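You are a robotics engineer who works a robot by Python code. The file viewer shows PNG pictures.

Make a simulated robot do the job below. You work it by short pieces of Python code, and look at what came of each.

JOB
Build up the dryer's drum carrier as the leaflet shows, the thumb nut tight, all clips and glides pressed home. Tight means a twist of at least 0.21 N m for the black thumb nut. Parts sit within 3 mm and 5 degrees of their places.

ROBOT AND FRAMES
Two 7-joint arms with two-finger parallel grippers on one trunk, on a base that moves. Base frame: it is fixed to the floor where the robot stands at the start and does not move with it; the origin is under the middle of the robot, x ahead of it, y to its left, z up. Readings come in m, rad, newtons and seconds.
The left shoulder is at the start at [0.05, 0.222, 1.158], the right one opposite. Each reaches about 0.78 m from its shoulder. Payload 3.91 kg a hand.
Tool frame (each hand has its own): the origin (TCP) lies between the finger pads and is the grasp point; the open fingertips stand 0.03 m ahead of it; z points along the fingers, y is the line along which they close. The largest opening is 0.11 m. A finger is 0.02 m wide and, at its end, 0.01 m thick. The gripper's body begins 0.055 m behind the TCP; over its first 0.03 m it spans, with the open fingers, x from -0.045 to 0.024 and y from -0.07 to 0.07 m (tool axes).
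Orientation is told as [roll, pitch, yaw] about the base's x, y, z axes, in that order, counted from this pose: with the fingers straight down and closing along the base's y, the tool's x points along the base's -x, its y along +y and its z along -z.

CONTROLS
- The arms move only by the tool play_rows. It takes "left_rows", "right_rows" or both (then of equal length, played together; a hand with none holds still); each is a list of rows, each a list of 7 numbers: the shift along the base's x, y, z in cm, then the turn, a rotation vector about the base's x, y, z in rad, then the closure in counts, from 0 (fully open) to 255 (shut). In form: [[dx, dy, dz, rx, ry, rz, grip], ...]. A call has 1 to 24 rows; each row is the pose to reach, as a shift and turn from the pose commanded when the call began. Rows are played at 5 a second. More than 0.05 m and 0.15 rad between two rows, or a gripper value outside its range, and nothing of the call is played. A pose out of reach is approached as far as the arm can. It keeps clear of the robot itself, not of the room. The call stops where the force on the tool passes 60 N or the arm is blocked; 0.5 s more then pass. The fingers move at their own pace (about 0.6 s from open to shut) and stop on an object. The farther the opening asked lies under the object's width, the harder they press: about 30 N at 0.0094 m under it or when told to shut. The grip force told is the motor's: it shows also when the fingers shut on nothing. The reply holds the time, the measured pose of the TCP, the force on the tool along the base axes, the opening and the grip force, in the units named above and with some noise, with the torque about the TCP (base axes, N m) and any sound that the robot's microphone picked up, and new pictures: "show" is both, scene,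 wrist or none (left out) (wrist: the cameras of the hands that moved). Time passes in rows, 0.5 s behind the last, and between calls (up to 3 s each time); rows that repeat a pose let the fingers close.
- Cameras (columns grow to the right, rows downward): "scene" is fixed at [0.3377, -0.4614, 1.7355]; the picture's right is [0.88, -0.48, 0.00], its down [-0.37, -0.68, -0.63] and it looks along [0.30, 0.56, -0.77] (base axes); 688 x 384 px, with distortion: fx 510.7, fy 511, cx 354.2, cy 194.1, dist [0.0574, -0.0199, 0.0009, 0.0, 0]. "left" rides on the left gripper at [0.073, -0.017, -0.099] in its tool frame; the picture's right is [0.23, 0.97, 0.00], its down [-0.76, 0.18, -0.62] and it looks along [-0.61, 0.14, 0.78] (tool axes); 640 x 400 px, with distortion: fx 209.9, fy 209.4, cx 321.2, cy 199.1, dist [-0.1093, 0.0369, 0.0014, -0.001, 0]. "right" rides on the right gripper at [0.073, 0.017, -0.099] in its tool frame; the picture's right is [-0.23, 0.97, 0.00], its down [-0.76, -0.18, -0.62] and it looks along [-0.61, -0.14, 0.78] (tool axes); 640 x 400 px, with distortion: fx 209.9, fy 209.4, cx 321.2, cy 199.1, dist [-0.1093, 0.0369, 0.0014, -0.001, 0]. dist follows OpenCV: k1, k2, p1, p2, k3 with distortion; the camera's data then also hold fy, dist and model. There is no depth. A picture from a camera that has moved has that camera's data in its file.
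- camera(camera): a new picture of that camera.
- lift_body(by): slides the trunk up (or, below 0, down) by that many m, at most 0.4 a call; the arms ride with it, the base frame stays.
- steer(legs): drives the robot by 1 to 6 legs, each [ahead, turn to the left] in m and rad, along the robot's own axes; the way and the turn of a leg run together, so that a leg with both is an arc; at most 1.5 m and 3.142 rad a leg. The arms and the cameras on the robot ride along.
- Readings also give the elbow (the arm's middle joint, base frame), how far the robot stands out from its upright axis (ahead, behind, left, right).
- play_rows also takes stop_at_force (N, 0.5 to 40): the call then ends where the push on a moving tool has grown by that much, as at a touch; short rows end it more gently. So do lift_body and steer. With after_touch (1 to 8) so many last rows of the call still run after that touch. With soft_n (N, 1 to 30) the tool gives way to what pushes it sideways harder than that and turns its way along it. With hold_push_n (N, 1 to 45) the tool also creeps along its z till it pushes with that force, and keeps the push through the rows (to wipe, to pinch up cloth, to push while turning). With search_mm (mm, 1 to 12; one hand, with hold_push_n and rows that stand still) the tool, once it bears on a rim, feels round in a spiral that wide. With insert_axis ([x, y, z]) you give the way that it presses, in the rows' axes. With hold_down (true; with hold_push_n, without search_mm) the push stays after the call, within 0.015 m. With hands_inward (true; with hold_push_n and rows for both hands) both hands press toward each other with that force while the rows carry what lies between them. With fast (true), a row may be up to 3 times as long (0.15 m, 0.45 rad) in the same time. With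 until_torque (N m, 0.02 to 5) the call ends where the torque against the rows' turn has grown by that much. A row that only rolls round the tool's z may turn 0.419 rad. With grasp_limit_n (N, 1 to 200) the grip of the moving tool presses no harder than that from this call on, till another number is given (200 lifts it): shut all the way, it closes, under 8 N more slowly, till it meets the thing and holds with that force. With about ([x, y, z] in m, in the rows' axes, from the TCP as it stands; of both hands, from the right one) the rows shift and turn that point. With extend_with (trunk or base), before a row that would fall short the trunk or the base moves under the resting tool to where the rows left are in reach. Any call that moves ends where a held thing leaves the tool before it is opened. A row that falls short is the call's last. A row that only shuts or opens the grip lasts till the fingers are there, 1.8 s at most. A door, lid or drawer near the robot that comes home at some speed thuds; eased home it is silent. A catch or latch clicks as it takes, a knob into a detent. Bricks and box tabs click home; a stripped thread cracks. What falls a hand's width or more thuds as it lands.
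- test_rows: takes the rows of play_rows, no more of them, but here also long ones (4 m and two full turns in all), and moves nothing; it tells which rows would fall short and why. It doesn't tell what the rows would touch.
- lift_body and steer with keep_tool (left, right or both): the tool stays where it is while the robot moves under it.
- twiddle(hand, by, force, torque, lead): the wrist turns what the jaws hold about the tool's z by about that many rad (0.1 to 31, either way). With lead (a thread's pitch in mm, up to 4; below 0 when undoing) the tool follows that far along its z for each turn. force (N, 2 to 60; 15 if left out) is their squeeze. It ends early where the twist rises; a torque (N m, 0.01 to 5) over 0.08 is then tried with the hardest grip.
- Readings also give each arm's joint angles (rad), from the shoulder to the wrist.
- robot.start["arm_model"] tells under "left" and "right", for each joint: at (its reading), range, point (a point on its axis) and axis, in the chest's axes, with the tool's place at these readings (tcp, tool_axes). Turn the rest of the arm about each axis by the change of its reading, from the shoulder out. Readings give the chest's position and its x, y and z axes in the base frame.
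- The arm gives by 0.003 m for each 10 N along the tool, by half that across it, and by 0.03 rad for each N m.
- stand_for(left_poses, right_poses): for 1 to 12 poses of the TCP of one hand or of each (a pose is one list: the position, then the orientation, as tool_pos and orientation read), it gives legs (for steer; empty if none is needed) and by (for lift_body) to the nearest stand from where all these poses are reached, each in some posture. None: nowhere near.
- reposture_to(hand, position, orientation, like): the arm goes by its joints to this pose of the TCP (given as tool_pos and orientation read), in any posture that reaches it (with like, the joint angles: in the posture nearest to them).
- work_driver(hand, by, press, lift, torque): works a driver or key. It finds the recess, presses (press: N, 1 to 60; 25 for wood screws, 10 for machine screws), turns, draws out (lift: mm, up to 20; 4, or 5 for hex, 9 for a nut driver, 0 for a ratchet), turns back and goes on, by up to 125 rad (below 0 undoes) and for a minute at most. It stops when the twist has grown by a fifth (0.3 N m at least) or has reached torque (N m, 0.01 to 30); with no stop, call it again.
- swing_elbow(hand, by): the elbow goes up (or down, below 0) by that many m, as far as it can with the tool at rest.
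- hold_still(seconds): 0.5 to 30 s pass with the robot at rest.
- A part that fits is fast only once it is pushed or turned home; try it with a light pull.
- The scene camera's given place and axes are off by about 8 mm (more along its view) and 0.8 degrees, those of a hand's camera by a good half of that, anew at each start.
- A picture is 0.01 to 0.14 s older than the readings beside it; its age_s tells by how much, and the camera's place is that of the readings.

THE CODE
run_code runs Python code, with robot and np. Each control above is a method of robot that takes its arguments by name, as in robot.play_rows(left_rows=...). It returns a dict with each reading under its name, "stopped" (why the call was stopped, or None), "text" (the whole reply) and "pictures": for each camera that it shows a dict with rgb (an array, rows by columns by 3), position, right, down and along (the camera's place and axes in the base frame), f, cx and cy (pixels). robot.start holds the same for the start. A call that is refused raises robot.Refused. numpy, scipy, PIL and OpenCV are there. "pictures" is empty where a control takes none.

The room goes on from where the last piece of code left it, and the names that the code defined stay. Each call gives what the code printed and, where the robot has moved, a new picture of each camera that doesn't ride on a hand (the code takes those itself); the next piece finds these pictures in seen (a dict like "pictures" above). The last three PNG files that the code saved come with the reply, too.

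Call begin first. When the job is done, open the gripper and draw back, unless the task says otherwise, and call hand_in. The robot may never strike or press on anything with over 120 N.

Request:
begin()

```text
The code runs in /workdir/runs/start0.
time: 0.0
left_tool_pos: [0.3997, 0.2525, 1.138]
left_orientation: [-0.001, -0.002, -0.001]
left_force: [-0.3, 0.1, 0.6]
left_torque: [0.03, -0.01, 0.0]
left_finger_gap: 0.1099
left_grip_force: 0.0
left_joint angles: [1.766, 0.948, -1.239, 1.824, -1.316, 2.011, -2.185]
left_elbow: [0.2333, 0.4535, 1.2003]
right_tool_pos: [0.278, -0.0257, 1.2144]
right_orientation: [0.001, -0.001, -0.001]
right_force: [-0.5, -0.9, -0.8]
right_torque: [-0.04, 0.02, 0.01]
right_finger_gap: 0.1099
right_grip_force: 0.0
right_joint angles: [1.939, 0.248, -1.061, 1.827, -1.021, 2.011, -1.34]
right_elbow: [0.3205, -0.2792, 1.2727]
trunk travel left (down, up): [-0.4, 0.082]
robot x, y, heading: [0.0005, 0.0007, 0.002]
stands out: [0.447, 0.293, 0.522, 0.341]
chest position: [-0.0004, 0.0002, 1.1583]
chest axes: [[1.0, 0.0, 0.0], [0.0, 1.0, 0.0], [0.0, 0.0, 1.0]]
at 0 s; pictures: scene
```

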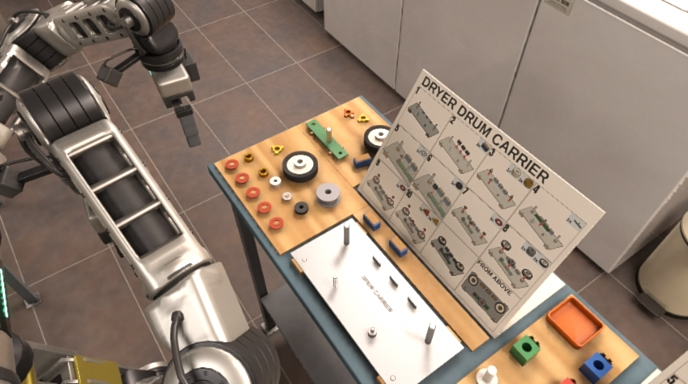

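```python
from PIL import Image
import cv2, json
print(robot.start.keys())
print(robot.start['arm_model'])
def save(rgb,name,scale=1):
    im=Image.fromarray(rgb)
    if scale!=1: im=im.resize((int(im.width*scale),int(im.height*scale)),Image.LANCZOS)
    im.save(name)
P={}
for c in ['scene','left','right']:
    r=robot.camera(camera=c)
    p=r['pictures'][c]; P[c]=p
    print(c,{k:v for k,v in p.items() if k!='rgb'})
    save(p['rgb'],c+'.png',2)
```

```text
dict_keys(['stopped', 'text', 'time', 'left_tool_pos', 'left_orientation', 'left_force', 'left_torque', 'left_finger_gap', 'left_grip_force', 'left_joint angles', 'left_elbow', 'right_tool_pos', 'right_orientation', 'right_force', 'right_torque', 'right_finger_gap', 'right_grip_force', 'right_joint angles', 'right_elbow', 'trunk travel left (down, up)', 'robot x, y, heading', 'stands out', 'chest position', 'chest axes', 'pictures', 'arm_model'])
{'left': {'at': [1.76645, 0.94719, -1.23849, 1.82422, -1.31598, 2.00992, -2.18568], 'range': [[-1.15192, 2.96706], [-0.40143, 2.56563], [-2.56563, 2.56563], [0.03491, 2.51327], [-2.86234, 2.86234], [-2.00713, 2.00713], [-3.00197, 3.00197]], 'point': [[0.05, 0.1578, 0.0], [0.05, 0.2222, 0.0], [0.1011, 0.2947, 0.0101], [0.2343, 0.4528, 0.0432], [0.2971, 0.3977, 0.087], [0.3996, 0.2532, 0.1704], [0.3996, 0.2531, 0.1154]], 'axis': [[0.0, -1.0, 0.0], [-0.1945, 0.0, 0.9809], [-0.5729, -0.8117, -0.1136], [0.4436, -0.1905, -0.8758], [-0.5236, 0.738, -0.4257], [0.8157, 0.5784, -0.0005], [0.0, 0.0008, 1.0]], 'slides': [False, False, False, False, False, False, False], 'tcp': [0.3996, 0.253, -0.0196], 'tool_axes': [[-1.0, -0.0019, 0.0], [-0.0019, 1.0, -0.0008], [0.0, -0.0008, -1.0]]}, 'right': {'at': [1.93906, 0.24819, -1.06099, 1.82719, -1.02137, 2.00992, -1.34041], 'range': [[-1.15192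, 2.96706], [-0.40143, 2.56563], [-2.56563, 2.56563], [0.03491, 2.51327], [-2.86234, 2.86234], [-2.00713, 2.00713], [-3.00197, 3.00197]], 'point': [[0.05, -0.1578, 0.0], [0.05, -0.2222, 0.0], [0.1307, -0.2442, 0.0312], [0.3196, -0.2784, 0.1145], [0.3183, -0.1977, 0.1633], [0.278, -0.0252, 0.2468], [0.278, -0.0251, 0.1918]], 'axis': [[0.0, -1.0, 0.0], [0.36, 0.0, -0.933], [0.9044, -0.2456, 0.349], [-0.426, -0.473, 0.7712], [-0.2058, 0.8807, 0.4266], [-0.9738, -0.2274, -0.0004], [0.0, 0.0015, -1.0]], 'slides': [False, False, False, False, False, False, False], 'tcp': [0.278, -0.0249, 0.0568], 'tool_axes': [[-1.0, 0.001, 0.0], [0.001, 1.0, 0.0015], [0.0, 0.0015, -1.0]]}}
scene {'position': array([ 0.3377, -0.4614,  1.7355]), 'right': array([ 0.8792, -0.4765,  0.    ]), 'down': array([-0.369 , -0.6807, -0.6328]), 'along': array([ 0.3016,  0.5564, -0.7743]), 'f': 510.7, 'cx': 354.2, 'cy': 194.1, 'fy': 511.0, 'dist': array([ 0.0574, -0.0199,  0.0009,  0.    ,  0.    ]), 'model': 'radial', 'age_s': 0.064}
left {'position': array([0.3268, 0.2354, 1.2362]), 'right': array([-0.2277,  0.9737, -0.0018]), 'down': array([0.7611, 0.179 , 0.6234]), 'along': array([ 0.6074,  0.1406, -0.7818]), 'f': 209.9, 'cx': 321.2, 'cy': 199.1, 'fy': 209.4, 'dist': array([-0.1093,  0.0369,  0.0014, -0.001 ,  0.    ]), 'model': 'radial', 'age_s': 0.026}
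right {'position': array([ 0.2056, -0.0085,  1.3149]), 'right': array([0.2267, 0.974 , 0.002 ]), 'down': array([ 0.7616, -0.1785,  0.6229]), 'along': array([ 0.6071, -0.1397, -0.7823]), 'f': 209.9, 'cx': 321.2, 'cy': 199.1, 'fy': 209.4, 'dist': array([-0.1093,  0.0369,  0.0014, -0.001 ,  0.    ]), 'model': 'radial', 'age_s': 0.051}
at 0 s; pictures: scene.png, left.png, right.png
```

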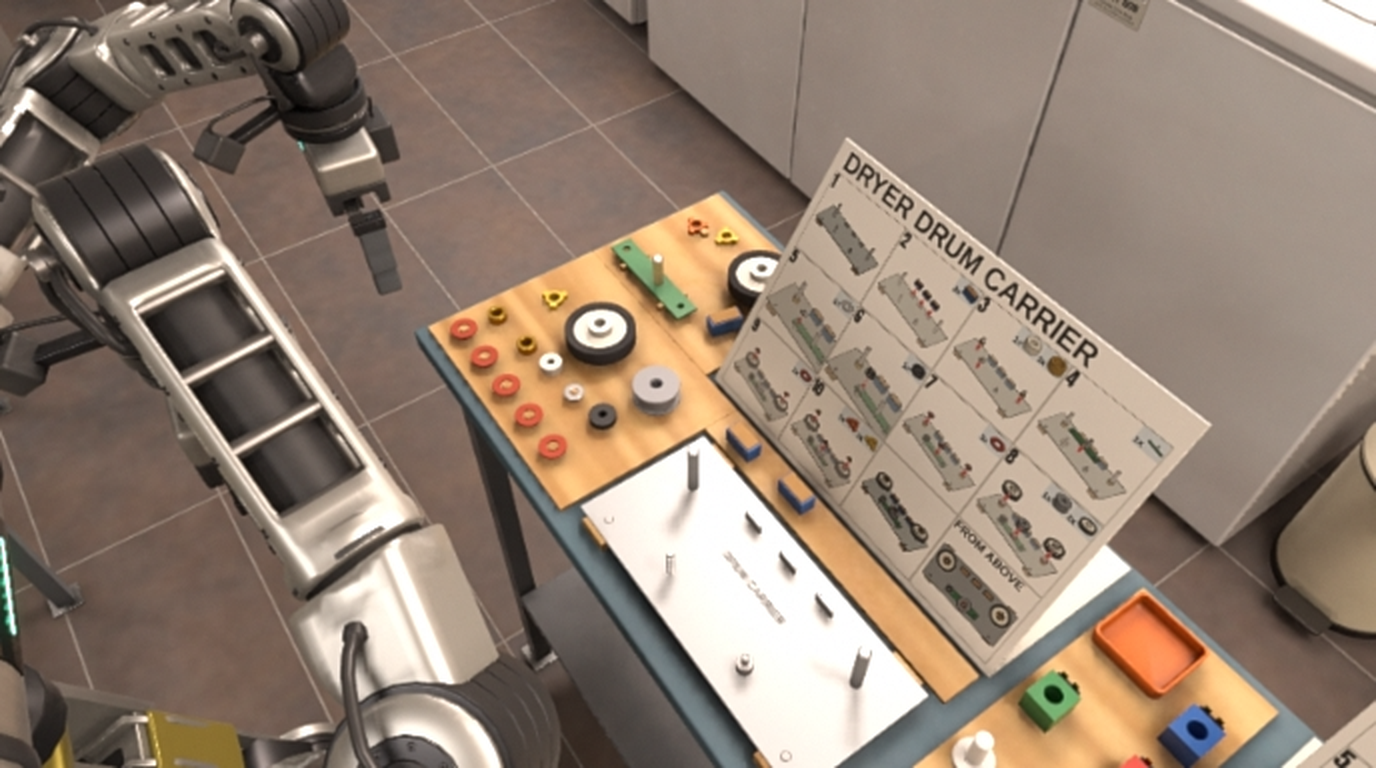

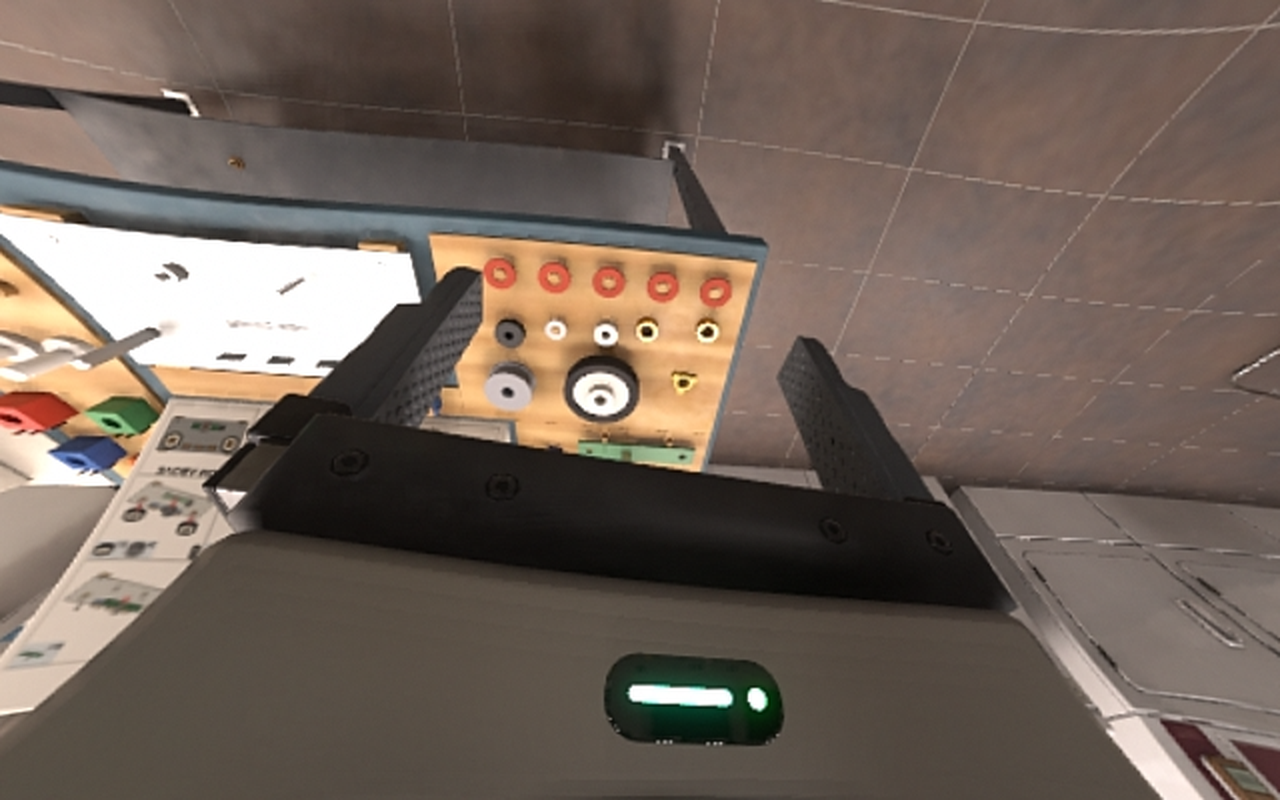

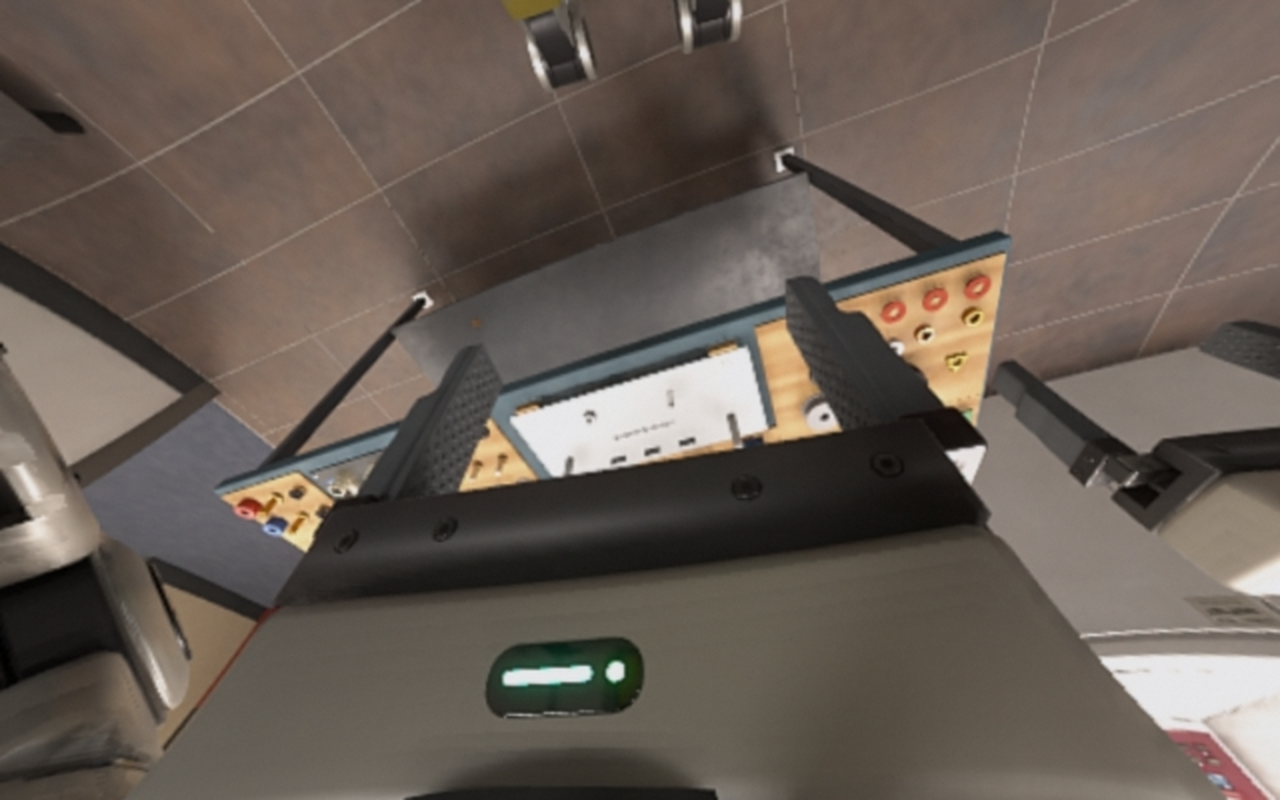

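```python
from scipy.spatial.transform import Rotation as Rot
def Kd(p):
    K=np.array([[p['f'],0,p['cx']],[0,p.get('fy',p['f']),p['cy']],[0,0,1.]])
    return K,np.array(p['dist'],float)
def Rc(p): return np.array([p['right'],p['down'],p['along']],float)  # rows: cam axes
def ray(p,u,v):
    K,d=Kd(p)
    xy=cv2.undistortPointsIter(np.array([[[u,v]]],float),K,d,None,None,(cv2.TERM_CRITERIA_COUNT|cv2.TERM_CRITERIA_EPS,100,1e-9))[0,0]
    w=Rc(p).T@np.array([xy[0],xy[1],1.]); return np.array(p['position'],float),w/np.linalg.norm(w)
def onz(p,u,v,z):
    o,w=ray(p,u,v); return o+w*(z-o[2])/w[2]
def proj(p,X):
    X=np.atleast_2d(np.array(X,float)); K,d=Kd(p)
    Xc=(X-p['position'])@Rc(p).T
    uv,_=cv2.projectPoints(Xc,np.zeros(3),np.zeros(3),K,d); return uv[:,0,:]
def tri(obs):
    A=np.zeros((3,3));b=np.zeros(3);R=[]
    for p,u,v in obs:
        o,w=ray(p,u,v);M=np.eye(3)-np.outer(w,w);A+=M;b+=M@o;R.append((o,M))
    X=np.linalg.solve(A,b);return X,[round(float(np.linalg.norm(M@(X-o))),4) for o,M in R]
np.set_printoptions(precision=4,suppress=True,linewidth=160)
S,L,Rr=P['scene'],P['left'],P['right']
print('red1',tri([(S,463/2,329/2),(L,715/2,292/2),(Rr,977/2,287/2)]))
print('red5',tri([(S,552/2,447/2),(L,499/2,273/2)]))
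print('clip',tri([(S,554/2,297/2),(L,683/2,382/2),(Rr,956/2,361/2)]))
print('wheel',tri([(S,600/2,324/2),(L,600/2,399/2)]))
print('stud',tri([(S,744/2,664/2),(L,174/2,272/2),(Rr,590/2,416/2)]))
for n,(u,v) in dict(ll=(716,378),lr=(988,676),plate_a=(582,507),plate_b=(703,434),plate_c=(928,692),tabcorner=(416,330),tabcorner2=(722,190)).items():
    print(n,onz(S,u/2,v/2,0.85))
crop=S['rgb'][60:345,350:610]
save(crop,'leaf.png',4)
```

```text
red1 (array([0.4619, 0.3281, 0.9001]), [0.0105, 0.0029, 0.0115])
red5 (array([0.4867, 0.1473, 0.898 ]), [0.0019, 0.0019])
clip (array([0.5698, 0.3324, 0.8916]), [0.0119, 0.0046, 0.011])
wheel (array([0.59  , 0.2552, 0.9193]), [0.0057, 0.0057])
stud (array([ 0.5443, -0.149 ,  0.8969]), [0.0044, 0.005, 0.0081])
ll [0.6972 0.1839 0.85  ]
lr [ 0.7449 -0.2405  0.85  ]
plate_a [0.4946 0.0988 0.85  ]
plate_b [0.6471 0.1216 0.85  ]
plate_c [ 0.6882 -0.2273  0.85  ]
tabcorner [0.4241 0.415  0.85  ]
tabcorner2 [0.8604 0.465  0.85  ]
at 0 s; pictures: leaf.png
```

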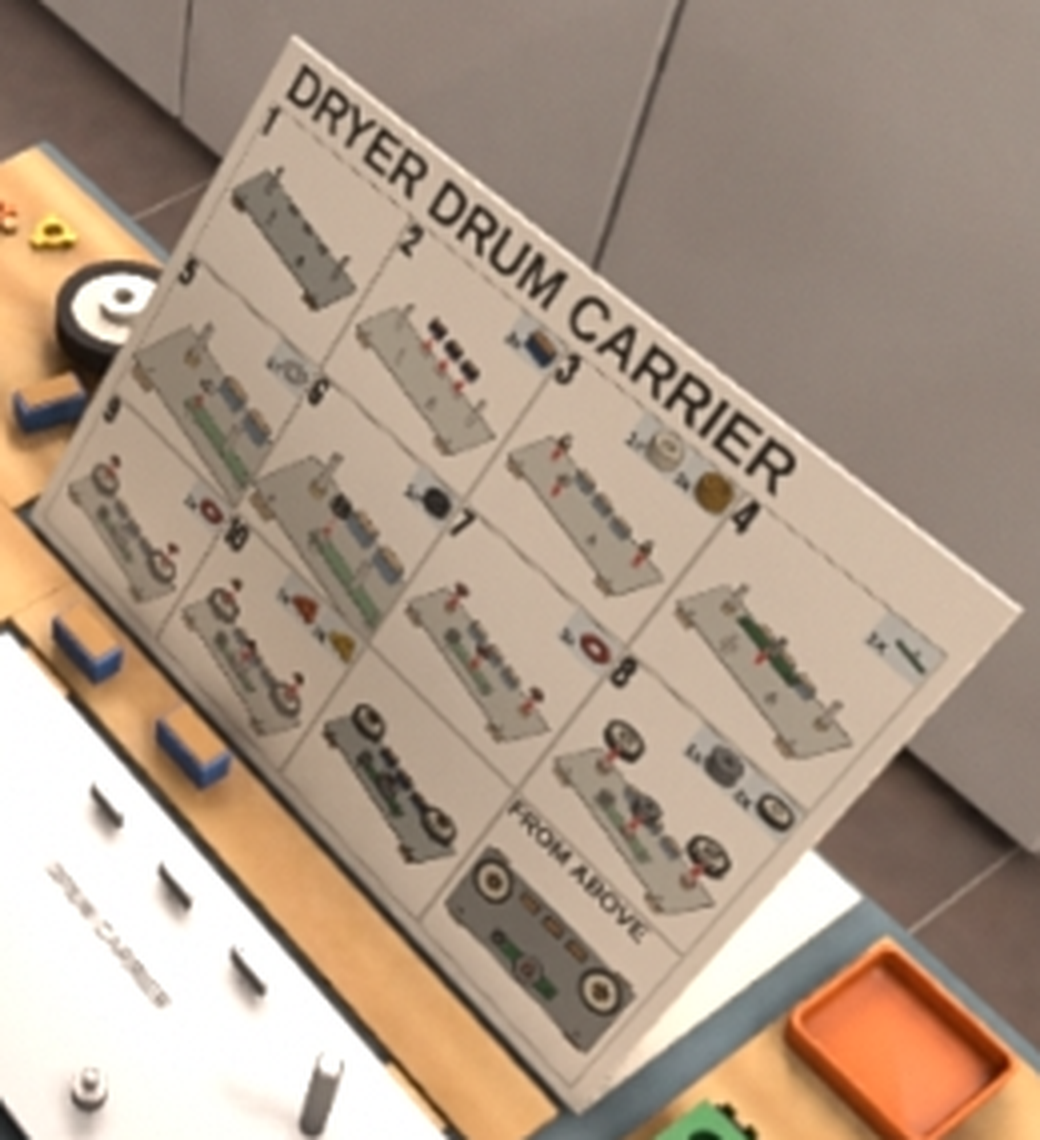

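```python
zt=0.89
ll=onz(S,716/2,378/2,zt); lr=onz(S,988/2,676/2,zt)
e=(lr-ll)/np.linalg.norm(lr-ll)
def top(u,v,b):
    o,w=ray(S,u,v); t=((b-o)@e)/(w@e); return o+t*w
tl=top(847/2,138/2,ll); tr=top(1211/2,424/2,lr)
print(ll,lr,tl,tr)
for n,(u,v) in dict(plate_a=(582,507),plate_b=(703,434),plate_c=(928,692),tabcorner=(416,330),tabcorner2=(722,190),pinL=(694,488),pinR=(857,685),pinM=(670,573),stud=(744,668),wheel2=(760,272),clipR=(698,227),clipY=(726,236),arm=(655,280),g1=(725,322),g2=(743,443),g3=(796,495)).items():
    print(n,onz(S,u/2,v/2,0.895))
def rectify(p,o,ex,ey,w,h,ppm):
    W,H=int(w*ppm),int(h*ppm)
    gx,gy=np.meshgrid(np.arange(W)/ppm,np.arange(H)/ppm)
    X=o+gx[...,None]*ex+gy[...,None]*ey
    K,d=Kd(p); Xc=(X-p['position'])@Rc(p).T
    x=Xc[...,0]/Xc[...,2];y=Xc[...,1]/Xc[...,2];r2=x*x+y*y
    k1,k2,p1,p2,k3=d
    f=1+k1*r2+k2*r2*r2+k3*r2**3
    xd=x*f+2*p1*x*y+p2*(r2+2*x*x); yd=y*f+p1*(r2+2*y*y)+2*p2*x*y
    u=K[0,0]*xd+K[0,2]; v=K[1,1]*yd+K[1,2]
    u[Xc[...,2]<=0]=-10
    return cv2.remap(p['rgb'],u.astype(np.float32),v.astype(np.float32),cv2.INTER_CUBIC)
dn=(ll-tl)/np.linalg.norm(ll-tl)
ims=[robot.camera(camera='scene')['pictures']['scene']['rgb'].astype(float) for i in range(6)]
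S2=dict(S); S2['rgb']=np.mean(ims,0).astype(np.uint8)
save(rectify(S2,tl-0.01*e-0.01*dn,e,dn,np.linalg.norm(lr-ll)+0.02,np.linalg.norm(ll-tl)+0.02,3000),'leaf.png')
```

```text
[0.681  0.1547 0.89  ] [ 0.7265 -0.2505  0.89  ] [0.8285 0.1713 1.1394] [ 0.8795 -0.2333  1.1332]
plate_a [0.4866 0.0703 0.895 ]
plate_b [0.6313 0.0919 0.895 ]
plate_c [ 0.6704 -0.2392  0.895 ]
tabcorner [0.4197 0.3705 0.895 ]
tabcorner2 [0.8338 0.4179 0.895 ]
pinL [0.5923 0.0379 0.895 ]
pinR [ 0.6208 -0.2057  0.895 ]
pinM [ 0.5289 -0.0343  0.895 ]
stud [ 0.5433 -0.1467  0.895 ]
wheel2 [0.8019 0.2682 0.895 ]
clipR [0.7748 0.3715 0.895 ]
clipY [0.797  0.3412 0.895 ]
arm [0.6879 0.3149 0.895 ]
g1 [0.7272 0.218  0.895 ]
g2 [0.6617 0.0625 0.895 ]
g3 [ 0.6762 -0.0168  0.895 ]
at 0 s; pictures: leaf.png
```

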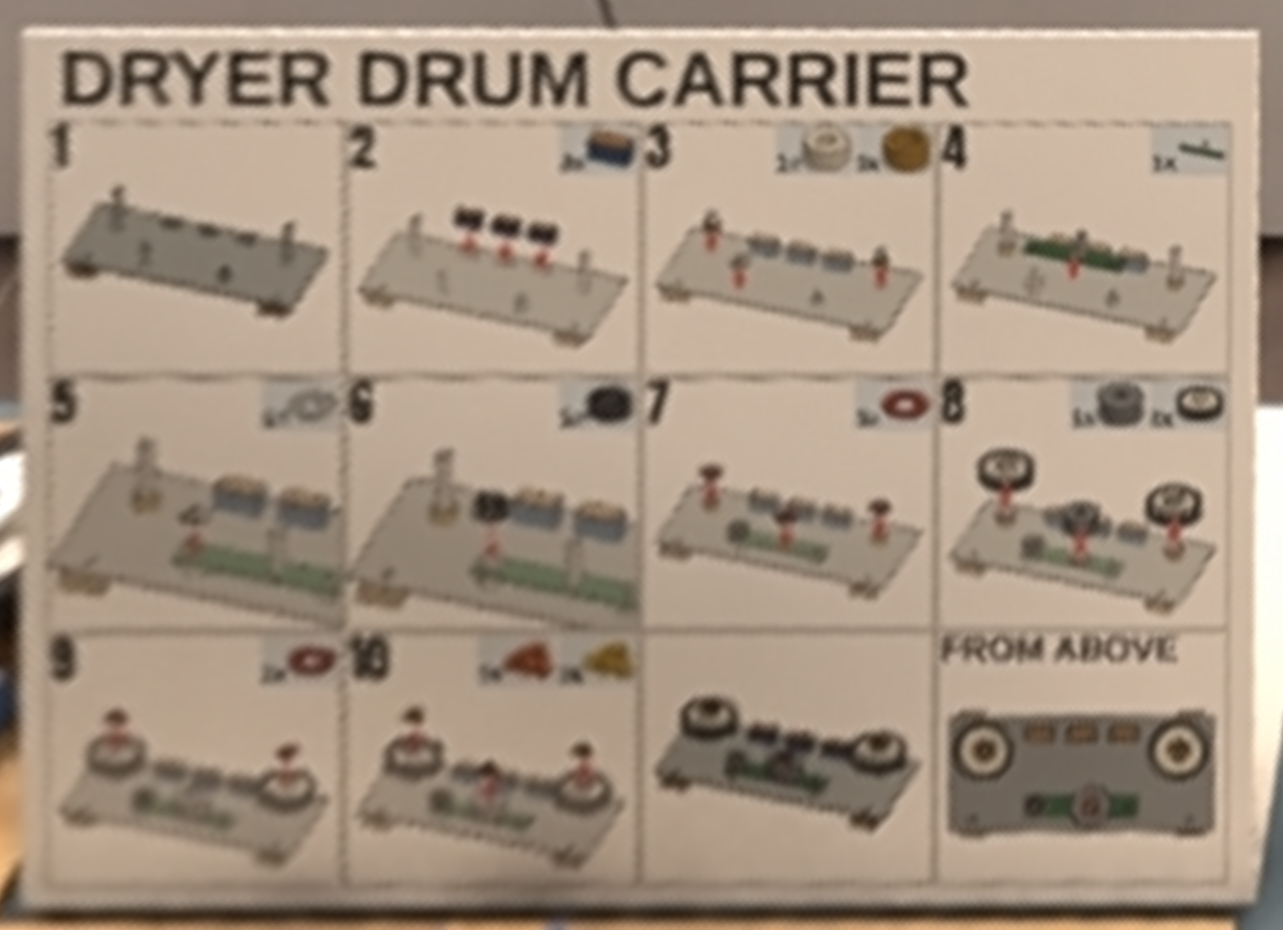

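```python
for n,(u,v,z) in dict(w1=(560,88,0.0),w2=(708,50,0.0),leg1=(784,158,0),leg2=(421,298,0),sh1=(805,178,0.2),sh2=(392,332,0.2),tabL=(1008,236,0.88),tabR=(216,486,0.88)).items():
    print(n,onz(Rr,u/2,v/2,z))
print('leg',tri([(Rr,784/2,158/2),(L,674/2,150/2),(S,540/2,657/2)]))
print('shelf corner',tri([(Rr,805/2,176/2),(L,675/2,160/2),(S,524/2,597/2)]))
R0=np.diag([-1.,1,-1])
def Rof(rpy): return Rot.from_euler('xyz',rpy).as_matrix()@R0
def rpyof(R): return Rot.from_matrix(R@R0.T).as_euler('xyz')
ST={'r':robot.start}
GR={'left':0,'right':0}
def upd(r):
    if 'left_tool_pos' in r: ST['r']=r
    return r
def pose(h):
    r=ST['r']; return np.array(r[h+'_tool_pos'],float),Rof(r[h+'_orientation'])
r=robot.hold_still(seconds=0.5); print(r['text'])
for pos in [[0.80,0.268,0.91],[0.62,-0.206,0.93],[0.59,0.04,0.93]]:
    print(robot.stand_for(left_poses=[pos+[0,0,0.11]])['text'])
print(robot.stand_for(left_poses=[[0.80,0.268,0.91,0,0,0.11],[0.62,-0.206,0.93,0,0,0.11],[0.46,0.33,0.9,0,0,0.11]])['text'])
```

```text
w1 [ 0.1647 -0.2165  0.    ]
w2 [0.1712 0.1722 0.    ]
leg1 [0.4654 0.3473 0.    ]
leg2 [ 0.6182 -0.8872  0.    ]
sh1 [0.4822 0.3428 0.2   ]
sh2 [ 0.6347 -0.9063  0.2   ]
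tabL [0.4142 0.3486 0.88  ]
tabR [ 0.563  -0.8519  0.88  ]
leg (array([0.4459, 0.3342, 0.0882]), [0.0107, 0.0064, 0.0045])
shelf corner (array([0.4429, 0.3172, 0.3271]), [0.0144, 0.01, 0.0063])
time: 0.5
left_tool_pos: [0.3997, 0.2526, 1.138]
left_orientation: [-0.001, -0.002, -0.001]
left_force: [0.6, 0.0, -0.3]
left_mean force: [0.13, -0.12, -0.26]
left_torque: [-0.03, -0.03, -0.02]
left_finger_gap: 0.1099
left_grip_force: 0.0
left_joint angles: [1.766, 0.948, -1.239, 1.824, -1.316, 2.011, -2.185]
left_elbow: [0.2333, 0.4535, 1.2003]
right_tool_pos: [0.278, -0.0257, 1.2144]
right_orientation: [0.001, -0.001, -0.001]
right_force: [0.5, 0.2, -0.6]
right_mean force: [0.4, -0.41, -0.21]
right_torque: [0.0, -0.05, -0.02]
right_finger_gap: 0.1099
right_grip_force: 0.1
right_joint angles: [1.939, 0.248, -1.061, 1.827, -1.021, 2.011, -1.34]
right_elbow: [0.3205, -0.2792, 1.2727]
trunk travel left (down, up): [-0.4, 0.082]
robot x, y, heading: [0.0005, 0.0007, 0.002]
stands out: [0.447, 0.293, 0.522, 0.341]
chest position: [-0.0004, 0.0002, 1.1583]
chest axes: [[1.0, 0.0, 0.0], [0.0, 1.0, 0.0], [0.0, 0.0, 1.0]]
legs: [[0.0, 0.464], [0.1677, 0.0], [0.0, -1.511]]
by: 0.0
legs: [[0.0, -0.983], [0.2704, 0.0], [0.0, 0.983]]
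by: 0.0
legs: [[0.15, 0.0]]
by: 0.0
legs: [[0.0, 0.464], [0.1677, 0.0], [0.0, -1.511]]
by: 0.0
at 1 s; pictures: scene
```

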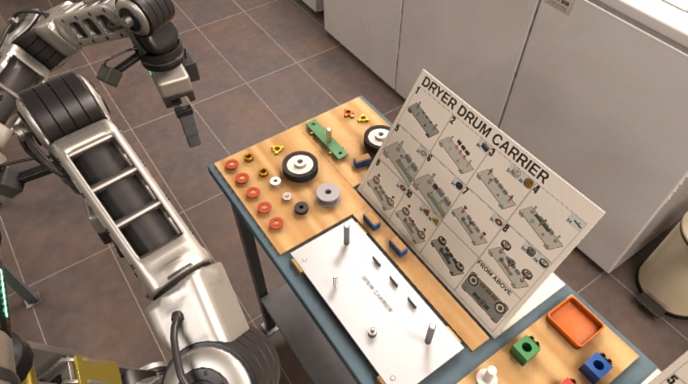

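```python
def mkrows(dp,rv,g,step=0.04,astep=0.13,n=None,g0=None):
    if n is None: n=max(1,int(np.ceil(max(np.linalg.norm(dp)/step,np.linalg.norm(rv)/astep))))
    return [list(np.r_[dp*100*(i+1)/n, rv*(i+1)/n])+[g] for i in range(n)]
def brief(r,h):
    s=f"{h} t={r['time']:.1f} pos={np.array(r[h+'_tool_pos'])} rpy={np.array(r[h+'_orientation'])} F={r[h+'_force']} T={r[h+'_torque']} gap={r[h+'_finger_gap']} gf={r[h+'_grip_force']}"
    if h+'_mean force' in r: s+=f" meanF={r[h+'_mean force']}"
    if r.get('stopped'): s+=f" STOPPED: {r['stopped']}"
    known=('time','left_','right_','trunk travel','robot x','stands out','chest ')
    ex=[l for l in r['text'].split('\n') if l.strip() and not l.startswith(known)]
    if ex: s+=' | '+' ; '.join(ex)
    print(s)
def play(h,rows,quiet=False,**kw):
    rows=[[float(x) for x in row[:6]]+[int(round(row[6]))] for row in rows]
    r=upd(robot.play_rows(**{h+'_rows':rows},**kw)); GR[h]=rows[-1][6]
    if not quiet or r.get('stopped'): brief(r,h)
    return r
def move(h,pos=None,R=None,g=None,step=0.04,astep=0.13,quiet=False,**kw):
    if g is None: g=GR[h]
    for it in range(5):
        p,Rn=pose(h)
        dp=np.zeros(3) if pos is None else np.array(pos,float)-p
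        rv=np.zeros(3) if R is None else Rot.from_matrix(R@Rn.T).as_rotvec()
        rows=mkrows(dp,rv,g,step,astep)
        last=len(rows)<=24
        r=play(h,rows[:24],quiet=quiet or not last,**kw)
        if last or r.get('stopped'): break
    return r
def cam(c,n=1):
    ps=[robot.camera(camera=c)['pictures'][c] for i in range(n)]
    p=dict(ps[-1])
    if n>1:
        p['rgb']=np.mean([q['rgb'].astype(float) for q in ps],0).round().astype(np.uint8)
        for k in ['position','right','down','along']: p[k]=np.mean([q[k] for q in ps],0)
    return p
r=move('right',R=Rof([0,0,1.57]))
print(r['right_joint angles'])
p=cam('right'); save(p['rgb'],'right.png',2); P['r1']=p
```

```text
right t=3.6 pos=[ 0.278  -0.0255  1.2139] rpy=[ 0.    -0.001  1.572] F=[0.5, -0.2, 1.6] T=[-0.01, -0.03, 0.01] gap=0.1099 gf=0.0 | right joints allow a turn about the tool's z of: [6.283, 0.0]
[2.077, 0.309, -1.218, 1.827, -0.942, 1.883, -3.004]
at 4 s; pictures: scene, right.png
```

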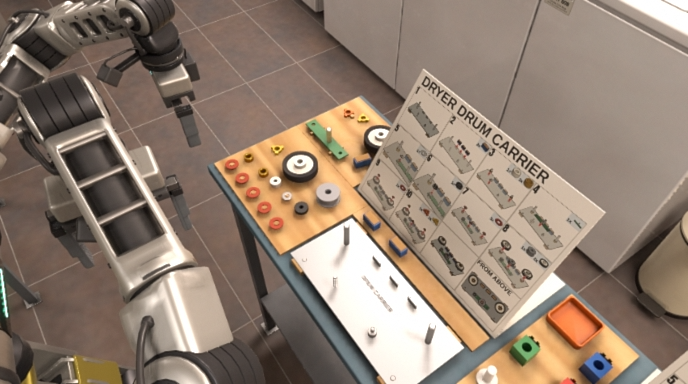

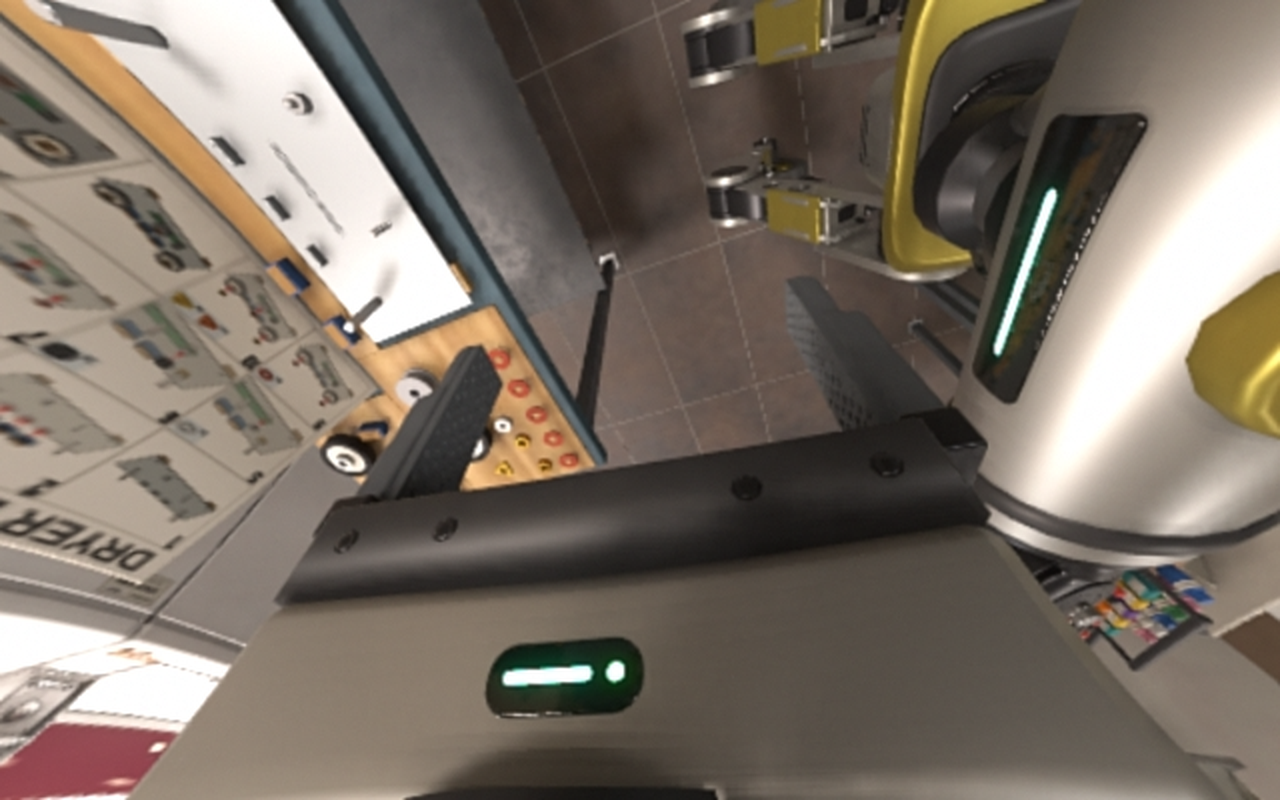

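```python
p=P['r1']
print(tri([(Rr,562/2,85/2),(p,686/2,55/2)]))
print(tri([(Rr,710/2,47/2),(p,707/2,202/2)]))
for z in [0.2,0.3,0.4,0.5]:
    print(z,onz(p,686/2,55/2,z),onz(p,707/2,202/2,z),onz(Rr,562/2,85/2,z),onz(Rr,710/2,47/2,z))
print('shelf',tri([(Rr,805/2,176/2),(L,675/2,160/2),(S,524/2,597/2),(p,603/2,290/2)]))
print('foot',tri([(Rr,784/2,158/2),(L,674/2,150/2),(S,540/2,657/2),(p,610/2,263/2)]))
print('tabcorner',tri([(Rr,1010/2,236/2),(L,767/2,242/2),(S,416/2,330/2),(p,605/2,460/2)]))
print('tab edge', onz(p,335/2,0,0.88), onz(p,605/2,460/2,0.88),'shelf edge',onz(p,478/2,0,0.3),onz(p,603/2,290/2,0.3))
r=move('right',R=Rof([0,0,0]))
```

```text
(array([ 0.1855, -0.1203,  0.5636]), [0.0068, 0.0068])
(array([0.1844, 0.1084, 0.5027]), [0.0036, 0.0036])
0.2 [ 0.1575 -0.127   0.2   ] [0.1597 0.1877 0.2   ] [ 0.1666 -0.1787  0.2   ] [0.1721 0.1496 0.2   ]
0.3 [ 0.1669 -0.1244  0.3   ] [0.1689 0.1621 0.3   ] [ 0.1701 -0.1635  0.3   ] [0.1751 0.1355 0.3   ]
0.4 [ 0.1763 -0.1217  0.4   ] [0.1781 0.1365 0.4   ] [ 0.1736 -0.1482  0.4   ] [0.1781 0.1213 0.4   ]
0.5 [ 0.1857 -0.1191  0.5   ] [0.1873 0.1109 0.5   ] [ 0.1771 -0.1329  0.5   ] [0.1811 0.1071 0.5   ]
shelf (array([0.4467, 0.3152, 0.3258]), [0.0115, 0.0139, 0.0087, 0.0126])
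foot (array([0.4493, 0.3323, 0.0881]), [0.0085, 0.0093, 0.0077, 0.0115])
tabcorner (array([0.4199, 0.3638, 0.8761]), [0.0075, 0.0064, 0.0181, 0.0132])
tab edge [ 0.4839 -0.2074  0.88  ] [0.4223 0.3435 0.88  ] shelf edge [ 0.5246 -0.2947  0.3   ] [0.4624 0.319  0.3   ]
right t=6.5 pos=[ 0.2775 -0.0244  1.2165] rpy=[ 0.001  0.002 -0.001] F=[-1.0, 0.5, -0.2] T=[0.04, 0.0, -0.01] gap=0.1099 gf=0.2 | right joints allow a turn about the tool's z of: [5.061, -1.571]
at 7 s; pictures: scene
```

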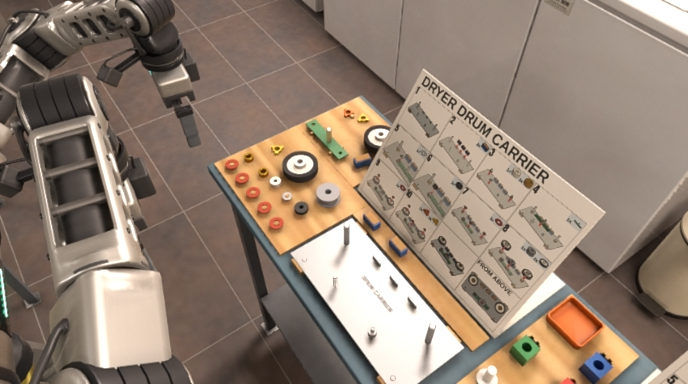

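```python
from scipy.optimize import least_squares
AM=robot.start['arm_model']
def fk(h,q,pts=False):
    m=AM[h];R=np.eye(3);t=np.zeros(3);PP=[]
    for i in range(7):
        a=np.array(m['axis'][i]);a=a/np.linalg.norm(a);c=np.array(m['point'][i])
        PP.append(R@c+t)
        Ri=Rot.from_rotvec(a*(q[i]-m['at'][i])).as_matrix()
        t=t+R@(c-Ri@c);R=R@Ri
    p=R@np.array(m['tcp'])+t; Rt=R@np.array(m['tool_axes']).T
    return (p,Rt,PP) if pts else (p,Rt)
def ik(h,p,R,q0,marg=0.05):
    rg=np.array(AM[h]['range']);lo=rg[:,0]+marg;hi=rg[:,1]-marg
    q0=np.clip(q0,lo+1e-3,hi-1e-3)
    def f(q):
        pp,RR=fk(h,q);return np.r_[(pp-p),0.3*Rot.from_matrix(RR@R.T).as_rotvec(),0.002*(q-q0)]
    s=least_squares(f,q0,bounds=(lo,hi),max_nfev=60);return s.x,np.linalg.norm(s.fun[:6])
print(fk('right',ST['r']['right_joint angles']))
T=dict(w1=[0.46,0.33,0.915],w5=[0.487,0.147,0.915],clipR=[0.775,0.37,0.915],clipY=[0.797,0.34,0.915],wheel2=[0.80,0.268,0.92],pinR=[0.62,-0.206,0.92],pinRup=[0.62,-0.206,1.0],stud=[0.53,-0.035,0.93],tab=[0.64,-0.15,0.92])
q0=np.array(robot.start['left_joint angles'])
for (bx,by,th,cz) in [(0.18,0,-0.4,1.158),(0.18,0,-0.4,1.22),(0.17,-0.05,-0.4,1.2),(0.2,-0.08,-0.2,1.2),(0.15,-0.03,-0.6,1.2)]:
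    Rb=Rot.from_euler('z',th).as_matrix();print(bx,by,th,cz)
    for n,x in T.items():
        pc=Rb.T@(np.array(x)-[bx,by,cz]);out=[]
        for yaw in [0.11-1.57,0.11,0.11+1.57]:
            q,e=ik('left',pc,Rb.T@Rof([0,0,yaw]),q0);out.append(round(e,3))
            if abs(yaw-0.11)<0.01: qq=q
        print('  ',n,out,qq.round(2))
```

```text
(array([ 0.2777, -0.0251,  0.0571]), array([[-1.    ,  0.0025, -0.0038],
       [ 0.0025,  1.    , -0.0022],
       [ 0.0038, -0.0022, -1.    ]]))
0.18 0 -0.4 1.158
   w1 [np.float64(0.021), np.float64(0.016), np.float64(0.016)] [ 1.52  2.35 -1.81  2.46 -1.74  1.38 -2.51]
   w5 [np.float64(0.042), np.float64(0.04), np.float64(0.04)] [ 1.2   1.37 -1.47  2.46 -1.76  1.48 -1.53]
   clipR [np.float64(0.221), np.float64(0.0), np.float64(0.0)] [ 1.38  1.38 -1.52  1.23 -1.56  1.43 -2.78]
   clipY [np.float64(0.212), np.float64(0.0), np.float64(0.0)] [ 1.38  1.28 -1.49  1.16 -1.58  1.45 -2.75]
   wheel2 [np.float64(0.183), np.float64(0.0), np.float64(0.0)] [ 1.39  1.18 -1.47  1.26 -1.61  1.48 -2.56]
   pinR [np.float64(0.019), np.float64(0.0), np.float64(0.0)] [ 1.43  0.11 -1.52  1.24 -1.72  1.56 -1.5 ]
   pinRup [np.float64(0.02), np.float64(0.0), np.float64(0.0)] [ 1.58  0.11 -1.47  1.25 -1.6   1.67 -1.49]
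   stud [np.float64(0.0), np.float64(0.0), np.float64(0.0)] [ 1.34  0.66 -1.46  2.16 -1.74  1.64 -1.15]
   tab [np.float64(0.022), np.float64(0.0), np.float64(0.0)] [ 1.41  0.3  -1.5   1.42 -1.72  1.57 -1.52]
0.18 0 -0.4 1.22
   w1 [np.float64(0.0), np.float64(0.0), np.float64(0.0)] [ 1.4   2.24 -2.04  2.45 -1.99  1.11 -2.35]
   w5 [np.float64(0.018), np.float64(0.018), np.float64(0.018)] [ 1.06  1.35 -1.63  2.46 -2.06  1.33 -1.45]
   clipR [np.float64(0.195), np.float64(0.0), np.float64(0.0)] [ 1.24  1.33 -1.55  1.17 -1.52  1.26 -2.8 ]
   clipY [np.float64(0.19), np.float64(0.0), np.float64(0.0)] [ 1.24  1.22 -1.51  1.09 -1.55  1.3  -2.77]
   wheel2 [np.float64(0.166), np.float64(0.0), np.float64(0.0)] [ 1.27  1.14 -1.51  1.2  -1.61  1.33 -2.57]
   pinR [np.float64(0.021), np.float64(0.0), np.float64(0.0)] [ 1.32  0.09 -1.56  1.18 -1.8   1.46 -1.53]
   pinRup [np.float64(0.019), np.float64(0.0), np.float64(0.0)] [ 1.46  0.11 -1.51  1.25 -1.69  1.58 -1.49]
   stud [np.float64(0.0), np.float64(0.0), np.float64(0.0)] [ 1.18  0.65 -1.51  2.1  -1.93  1.57 -1.19]
   tab [np.float64(0.022), np.float64(0.0), np.float64(0.0)] [ 1.3   0.28 -1.54  1.36 -1.81  1.47 -1.55]
0.17 -0.05 -0.4 1.2
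   w1 [np.float64(0.0), np.float64(0.0), np.float64(0.0)] [ 1.48  2.36 -1.94  2.33 -1.83  1.21 -2.63]
   w5 [np.float64(0.045), np.float64(0.022), np.float64(0.022)] [ 1.18  1.61 -1.69  2.46 -1.93  1.26 -1.72]
   clipR [np.float64(0.22), np.float64(0.005), np.float64(0.0)] [ 1.14  1.33 -1.34  1.02 -1.56  1.35 -2.95]
   clipY [np.float64(0.217), np.float64(0.0), np.float64(0.0)] [ 1.26  1.22 -1.47  0.91 -1.54  1.36 -2.95]
   wheel2 [np.float64(0.194), np.float64(0.0), np.float64(0.0)] [ 1.3   1.18 -1.49  1.08 -1.58  1.37 -2.73]
   pinR [np.float64(0.017), np.float64(0.0), np.float64(0.0)] [ 1.33  0.27 -1.53  1.39 -1.79  1.51 -1.51]
   pinRup [np.float64(0.017), np.float64(0.0), np.float64(0.0)] [ 1.48  0.28 -1.48  1.44 -1.66  1.63 -1.48]
   stud [np.float64(0.0), np.float64(0.0), np.float64(0.0)] [ 1.22  0.85 -1.49  2.22 -1.87  1.56 -1.26]
   tab [np.float64(0.025), np.float64(0.0), np.float64(0.0)] [ 1.32  0.45 -1.51  1.53 -1.79  1.51 -1.56]
0.2 -0.08 -0.2 1.2
   w1 [np.float64(0.0), np.float64(0.0), np.float64(0.0)] [ 1.45  2.14 -1.89  2.29 -1.81  1.21 -2.65]
   w5 [np.float64(0.042), np.float64(0.014), np.float64(0.014)] [ 1.18  1.46 -1.64  2.46 -1.94  1.33 -1.78]
   clipR [np.float64(0.222), np.float64(0.013), np.float64(0.0)] [ 1.33  1.13 -1.55  0.98 -1.57  1.35 -2.95]
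   clipY [np.float64(0.217), np.float64(0.009), np.float64(0.0)] [ 1.35  1.02 -1.54  0.88 -1.57  1.36 -2.95]
   wheel2 [np.float64(0.194), np.float64(0.0), np.float64(0.0)] [ 1.33  0.95 -1.48  1.   -1.63  1.41 -2.79]
   pinR [np.float64(0.022), np.float64(0.0), np.float64(0.0)] [ 1.33  0.1  -1.56  1.39 -1.8   1.52 -1.54]
   pinRup [np.float64(0.022), np.float64(0.0), np.float64(0.0)] [ 1.49  0.11 -1.5   1.44 -1.66  1.62 -1.51]
   stud [np.float64(0.0), np.float64(0.0), np.float64(0.0)] [ 1.22  0.69 -1.51  2.21 -1.88  1.6  -1.32]
   tab [np.float64(0.03), np.float64(0.0), np.float64(0.0)] [ 1.32  0.28 -1.54  1.51 -1.81  1.52 -1.59]
0.15 -0.03 -0.6 1.2
   w1 [np.float64(0.0), np.float64(0.0), np.float64(0.0)] [ 1.15  2.52 -1.93  2.33 -1.75  0.9  -2.62]
   w5 [np.float64(0.032), np.float64(0.032), np.float64(0.032)] [ 1.2   1.83 -1.78  2.46 -1.92  1.16 -1.74]
   clipR [np.float64(0.0), np.float64(0.006), np.float64(0.0)] [ 1.77  1.59 -2.13  1.08 -1.41  1.25 -2.95]
   clipY [np.float64(0.003), np.float64(0.0), np.float64(0.0)] [ 1.27  1.48 -1.61  0.99 -1.4   1.28 -2.95]
   wheel2 [np.float64(0.2), np.float64(0.0), np.float64(0.0)] [ 1.3   1.44 -1.58  1.16 -1.49  1.31 -2.72]
   pinR [np.float64(0.007), np.float64(0.0), np.float64(0.0)] [ 1.32  0.5  -1.5   1.49 -1.79  1.5  -1.45]
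   pinRup [np.float64(0.007), np.float64(0.0), np.float64(0.0)] [ 1.47  0.52 -1.45  1.54 -1.66  1.63 -1.42]
   stud [np.float64(0.0), np.float64(0.0), np.float64(0.0)] [ 1.22  1.07 -1.5   2.29 -1.86  1.5  -1.21]
   tab [np.float64(0.016), np.float64(0.0), np.float64(0.0)] [ 1.3   0.69 -1.49  1.61 -1.78  1.49 -1.5 ]
at 7 s; pictures: none, as the robot has not moved
```

```python
r=move('right',pos=[0.30,-0.27,1.14],R=Rof([0,0,0]))
r=upd(robot.lift_body(by=0.05)); brief(r,'left')
r=upd(robot.steer(legs=[[0.13,0],[0,-0.4]])); print(r['text'])
p=cam('left'); save(p['rgb'],'left.png',2); P['l1']=p
```

```text
right t=8.4 pos=[ 0.3001 -0.2704  1.1401] rpy=[0.    0.004 0.004] F=[0.4, -0.7, -1.5] T=[0.01, 0.03, 0.0] gap=0.1099 gf=0.1 | right joints allow a turn about the tool's z of: [5.236, -0.873]
left t=9.6 pos=[0.3999 0.2536 1.1893] rpy=[-0.001 -0.002 -0.001] F=[0.4, -0.3, -0.1] T=[-0.01, 0.0, 0.02] gap=0.1099 gf=0.0
time: 12.2
left_tool_pos: [0.6004, 0.0782, 1.1875]
left_orientation: [-0.001, 0.0, -0.395]
left_force: [-0.6, 0.3, 0.7]
left_torque: [0.01, 0.05, 0.0]
left_finger_gap: 0.1099
left_grip_force: 0.0
left_joint angles: [1.77, 0.944, -1.234, 1.819, -1.314, 2.018, -2.185]
left_elbow: [0.5237, 0.3269, 1.2498]
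right_tool_pos: [0.3015, -0.3665, 1.1897]
right_orientation: [-0.002, -0.001, -0.397]
right_force: [0.3, 0.4, 0.2]
right_torque: [-0.02, 0.03, 0.02]
right_finger_gap: 0.1099
right_grip_force: 0.0
right_joint angles: [2.239, 1.216, -1.635, 2.171, -1.045, 1.892, -2.11]
right_elbow: [0.0747, -0.5142, 1.2802]
trunk travel left (down, up): [-0.447, 0.035]
robot x, y, heading: [0.1354, -0.0001, -0.404]
stands out: [0.447, 0.293, 0.522, 0.556]
chest position: [0.1328, 0.0006, 1.2056]
chest axes: [[0.9213, -0.3889, 0.0], [0.3889, 0.9213, -0.0004], [0.0001, 0.0004, 1.0]]
at 12 s; pictures: scene, left.png
```

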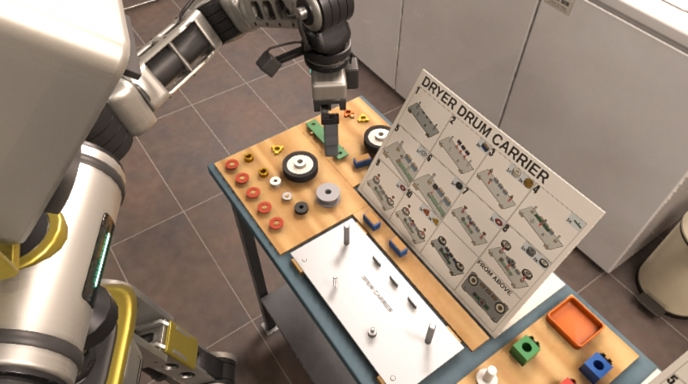

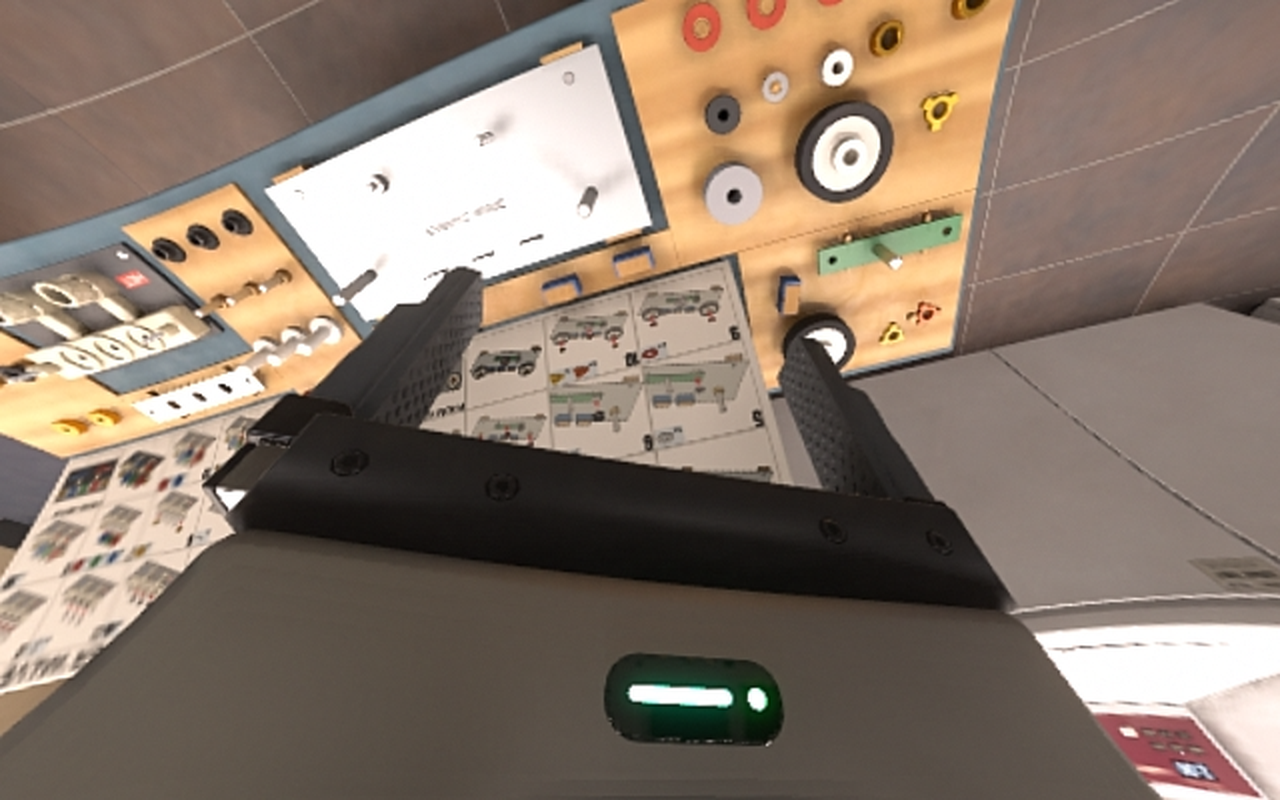

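```python
up=-dn; nrm=np.cross(e,up); nrm/=np.linalg.norm(nrm); print(nrm)
if nrm[0]>0: nrm=-nrm
def leafpose(a,b,clear=0.07,pitch=-0.75):
    R=Rof([0,pitch,0.11]); X=ll+e*a+up*b
    return X+nrm*(clear+0.03),R
pp,RR=leafpose(0.10,0.19); print(pp)
r=move('left',pos=pp,R=RR); print(r['left_joint angles'])
p=cam('left',3); save(p['rgb'][::-1,::-1].copy(),'left.png',2); P['l2']=p
```

```text
Traceback (most recent call last):
  File "code9", line 2, in <module>
    up=-dn; nrm=np.cross(e,up); nrm/=np.linalg.norm(nrm); print(nrm)
                ~~~~~~~~^^^^^^
ValueError: At least one array has zero dimension
at 12 s; pictures: none, as the robot has not moved
```

```python
LE=(lr-ll)/np.linalg.norm(lr-ll); LU=-dn; LN=np.cross(LE,LU); LN/=np.linalg.norm(LN)
if LN[0]>0: LN=-LN
print(LN)
def leafpose(a,b,clear=0.07,pitch=-0.75):
    R=Rof([0,pitch,0.11]); X=ll+LE*a+LU*b
    return X+LN*(clear+0.03),R
pp,RR=leafpose(0.10,0.19); print(pp)
r=move('left',pos=pp,R=RR); print(r['left_joint angles'])
p=cam('left',3); save(p['rgb'][::-1,::-1].copy(),'left.png',2); P['l2']=p
```

```text
[-0.854  -0.0958  0.5113]
[0.7033 0.0566 1.1044]
left t=14.6 pos=[0.703  0.0579 1.1062] rpy=[ 0.005 -0.748  0.104] F=[0.1, -0.7, -0.7] T=[0.01, 0.02, -0.02] gap=0.1099 gf=0.1 | left joints allow a turn about the tool's z of: [1.571, -5.061]
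[1.702, 0.962, -1.581, 2.033, -2.211, 1.62, -1.6]
at 15 s; pictures: scene, left.png
```

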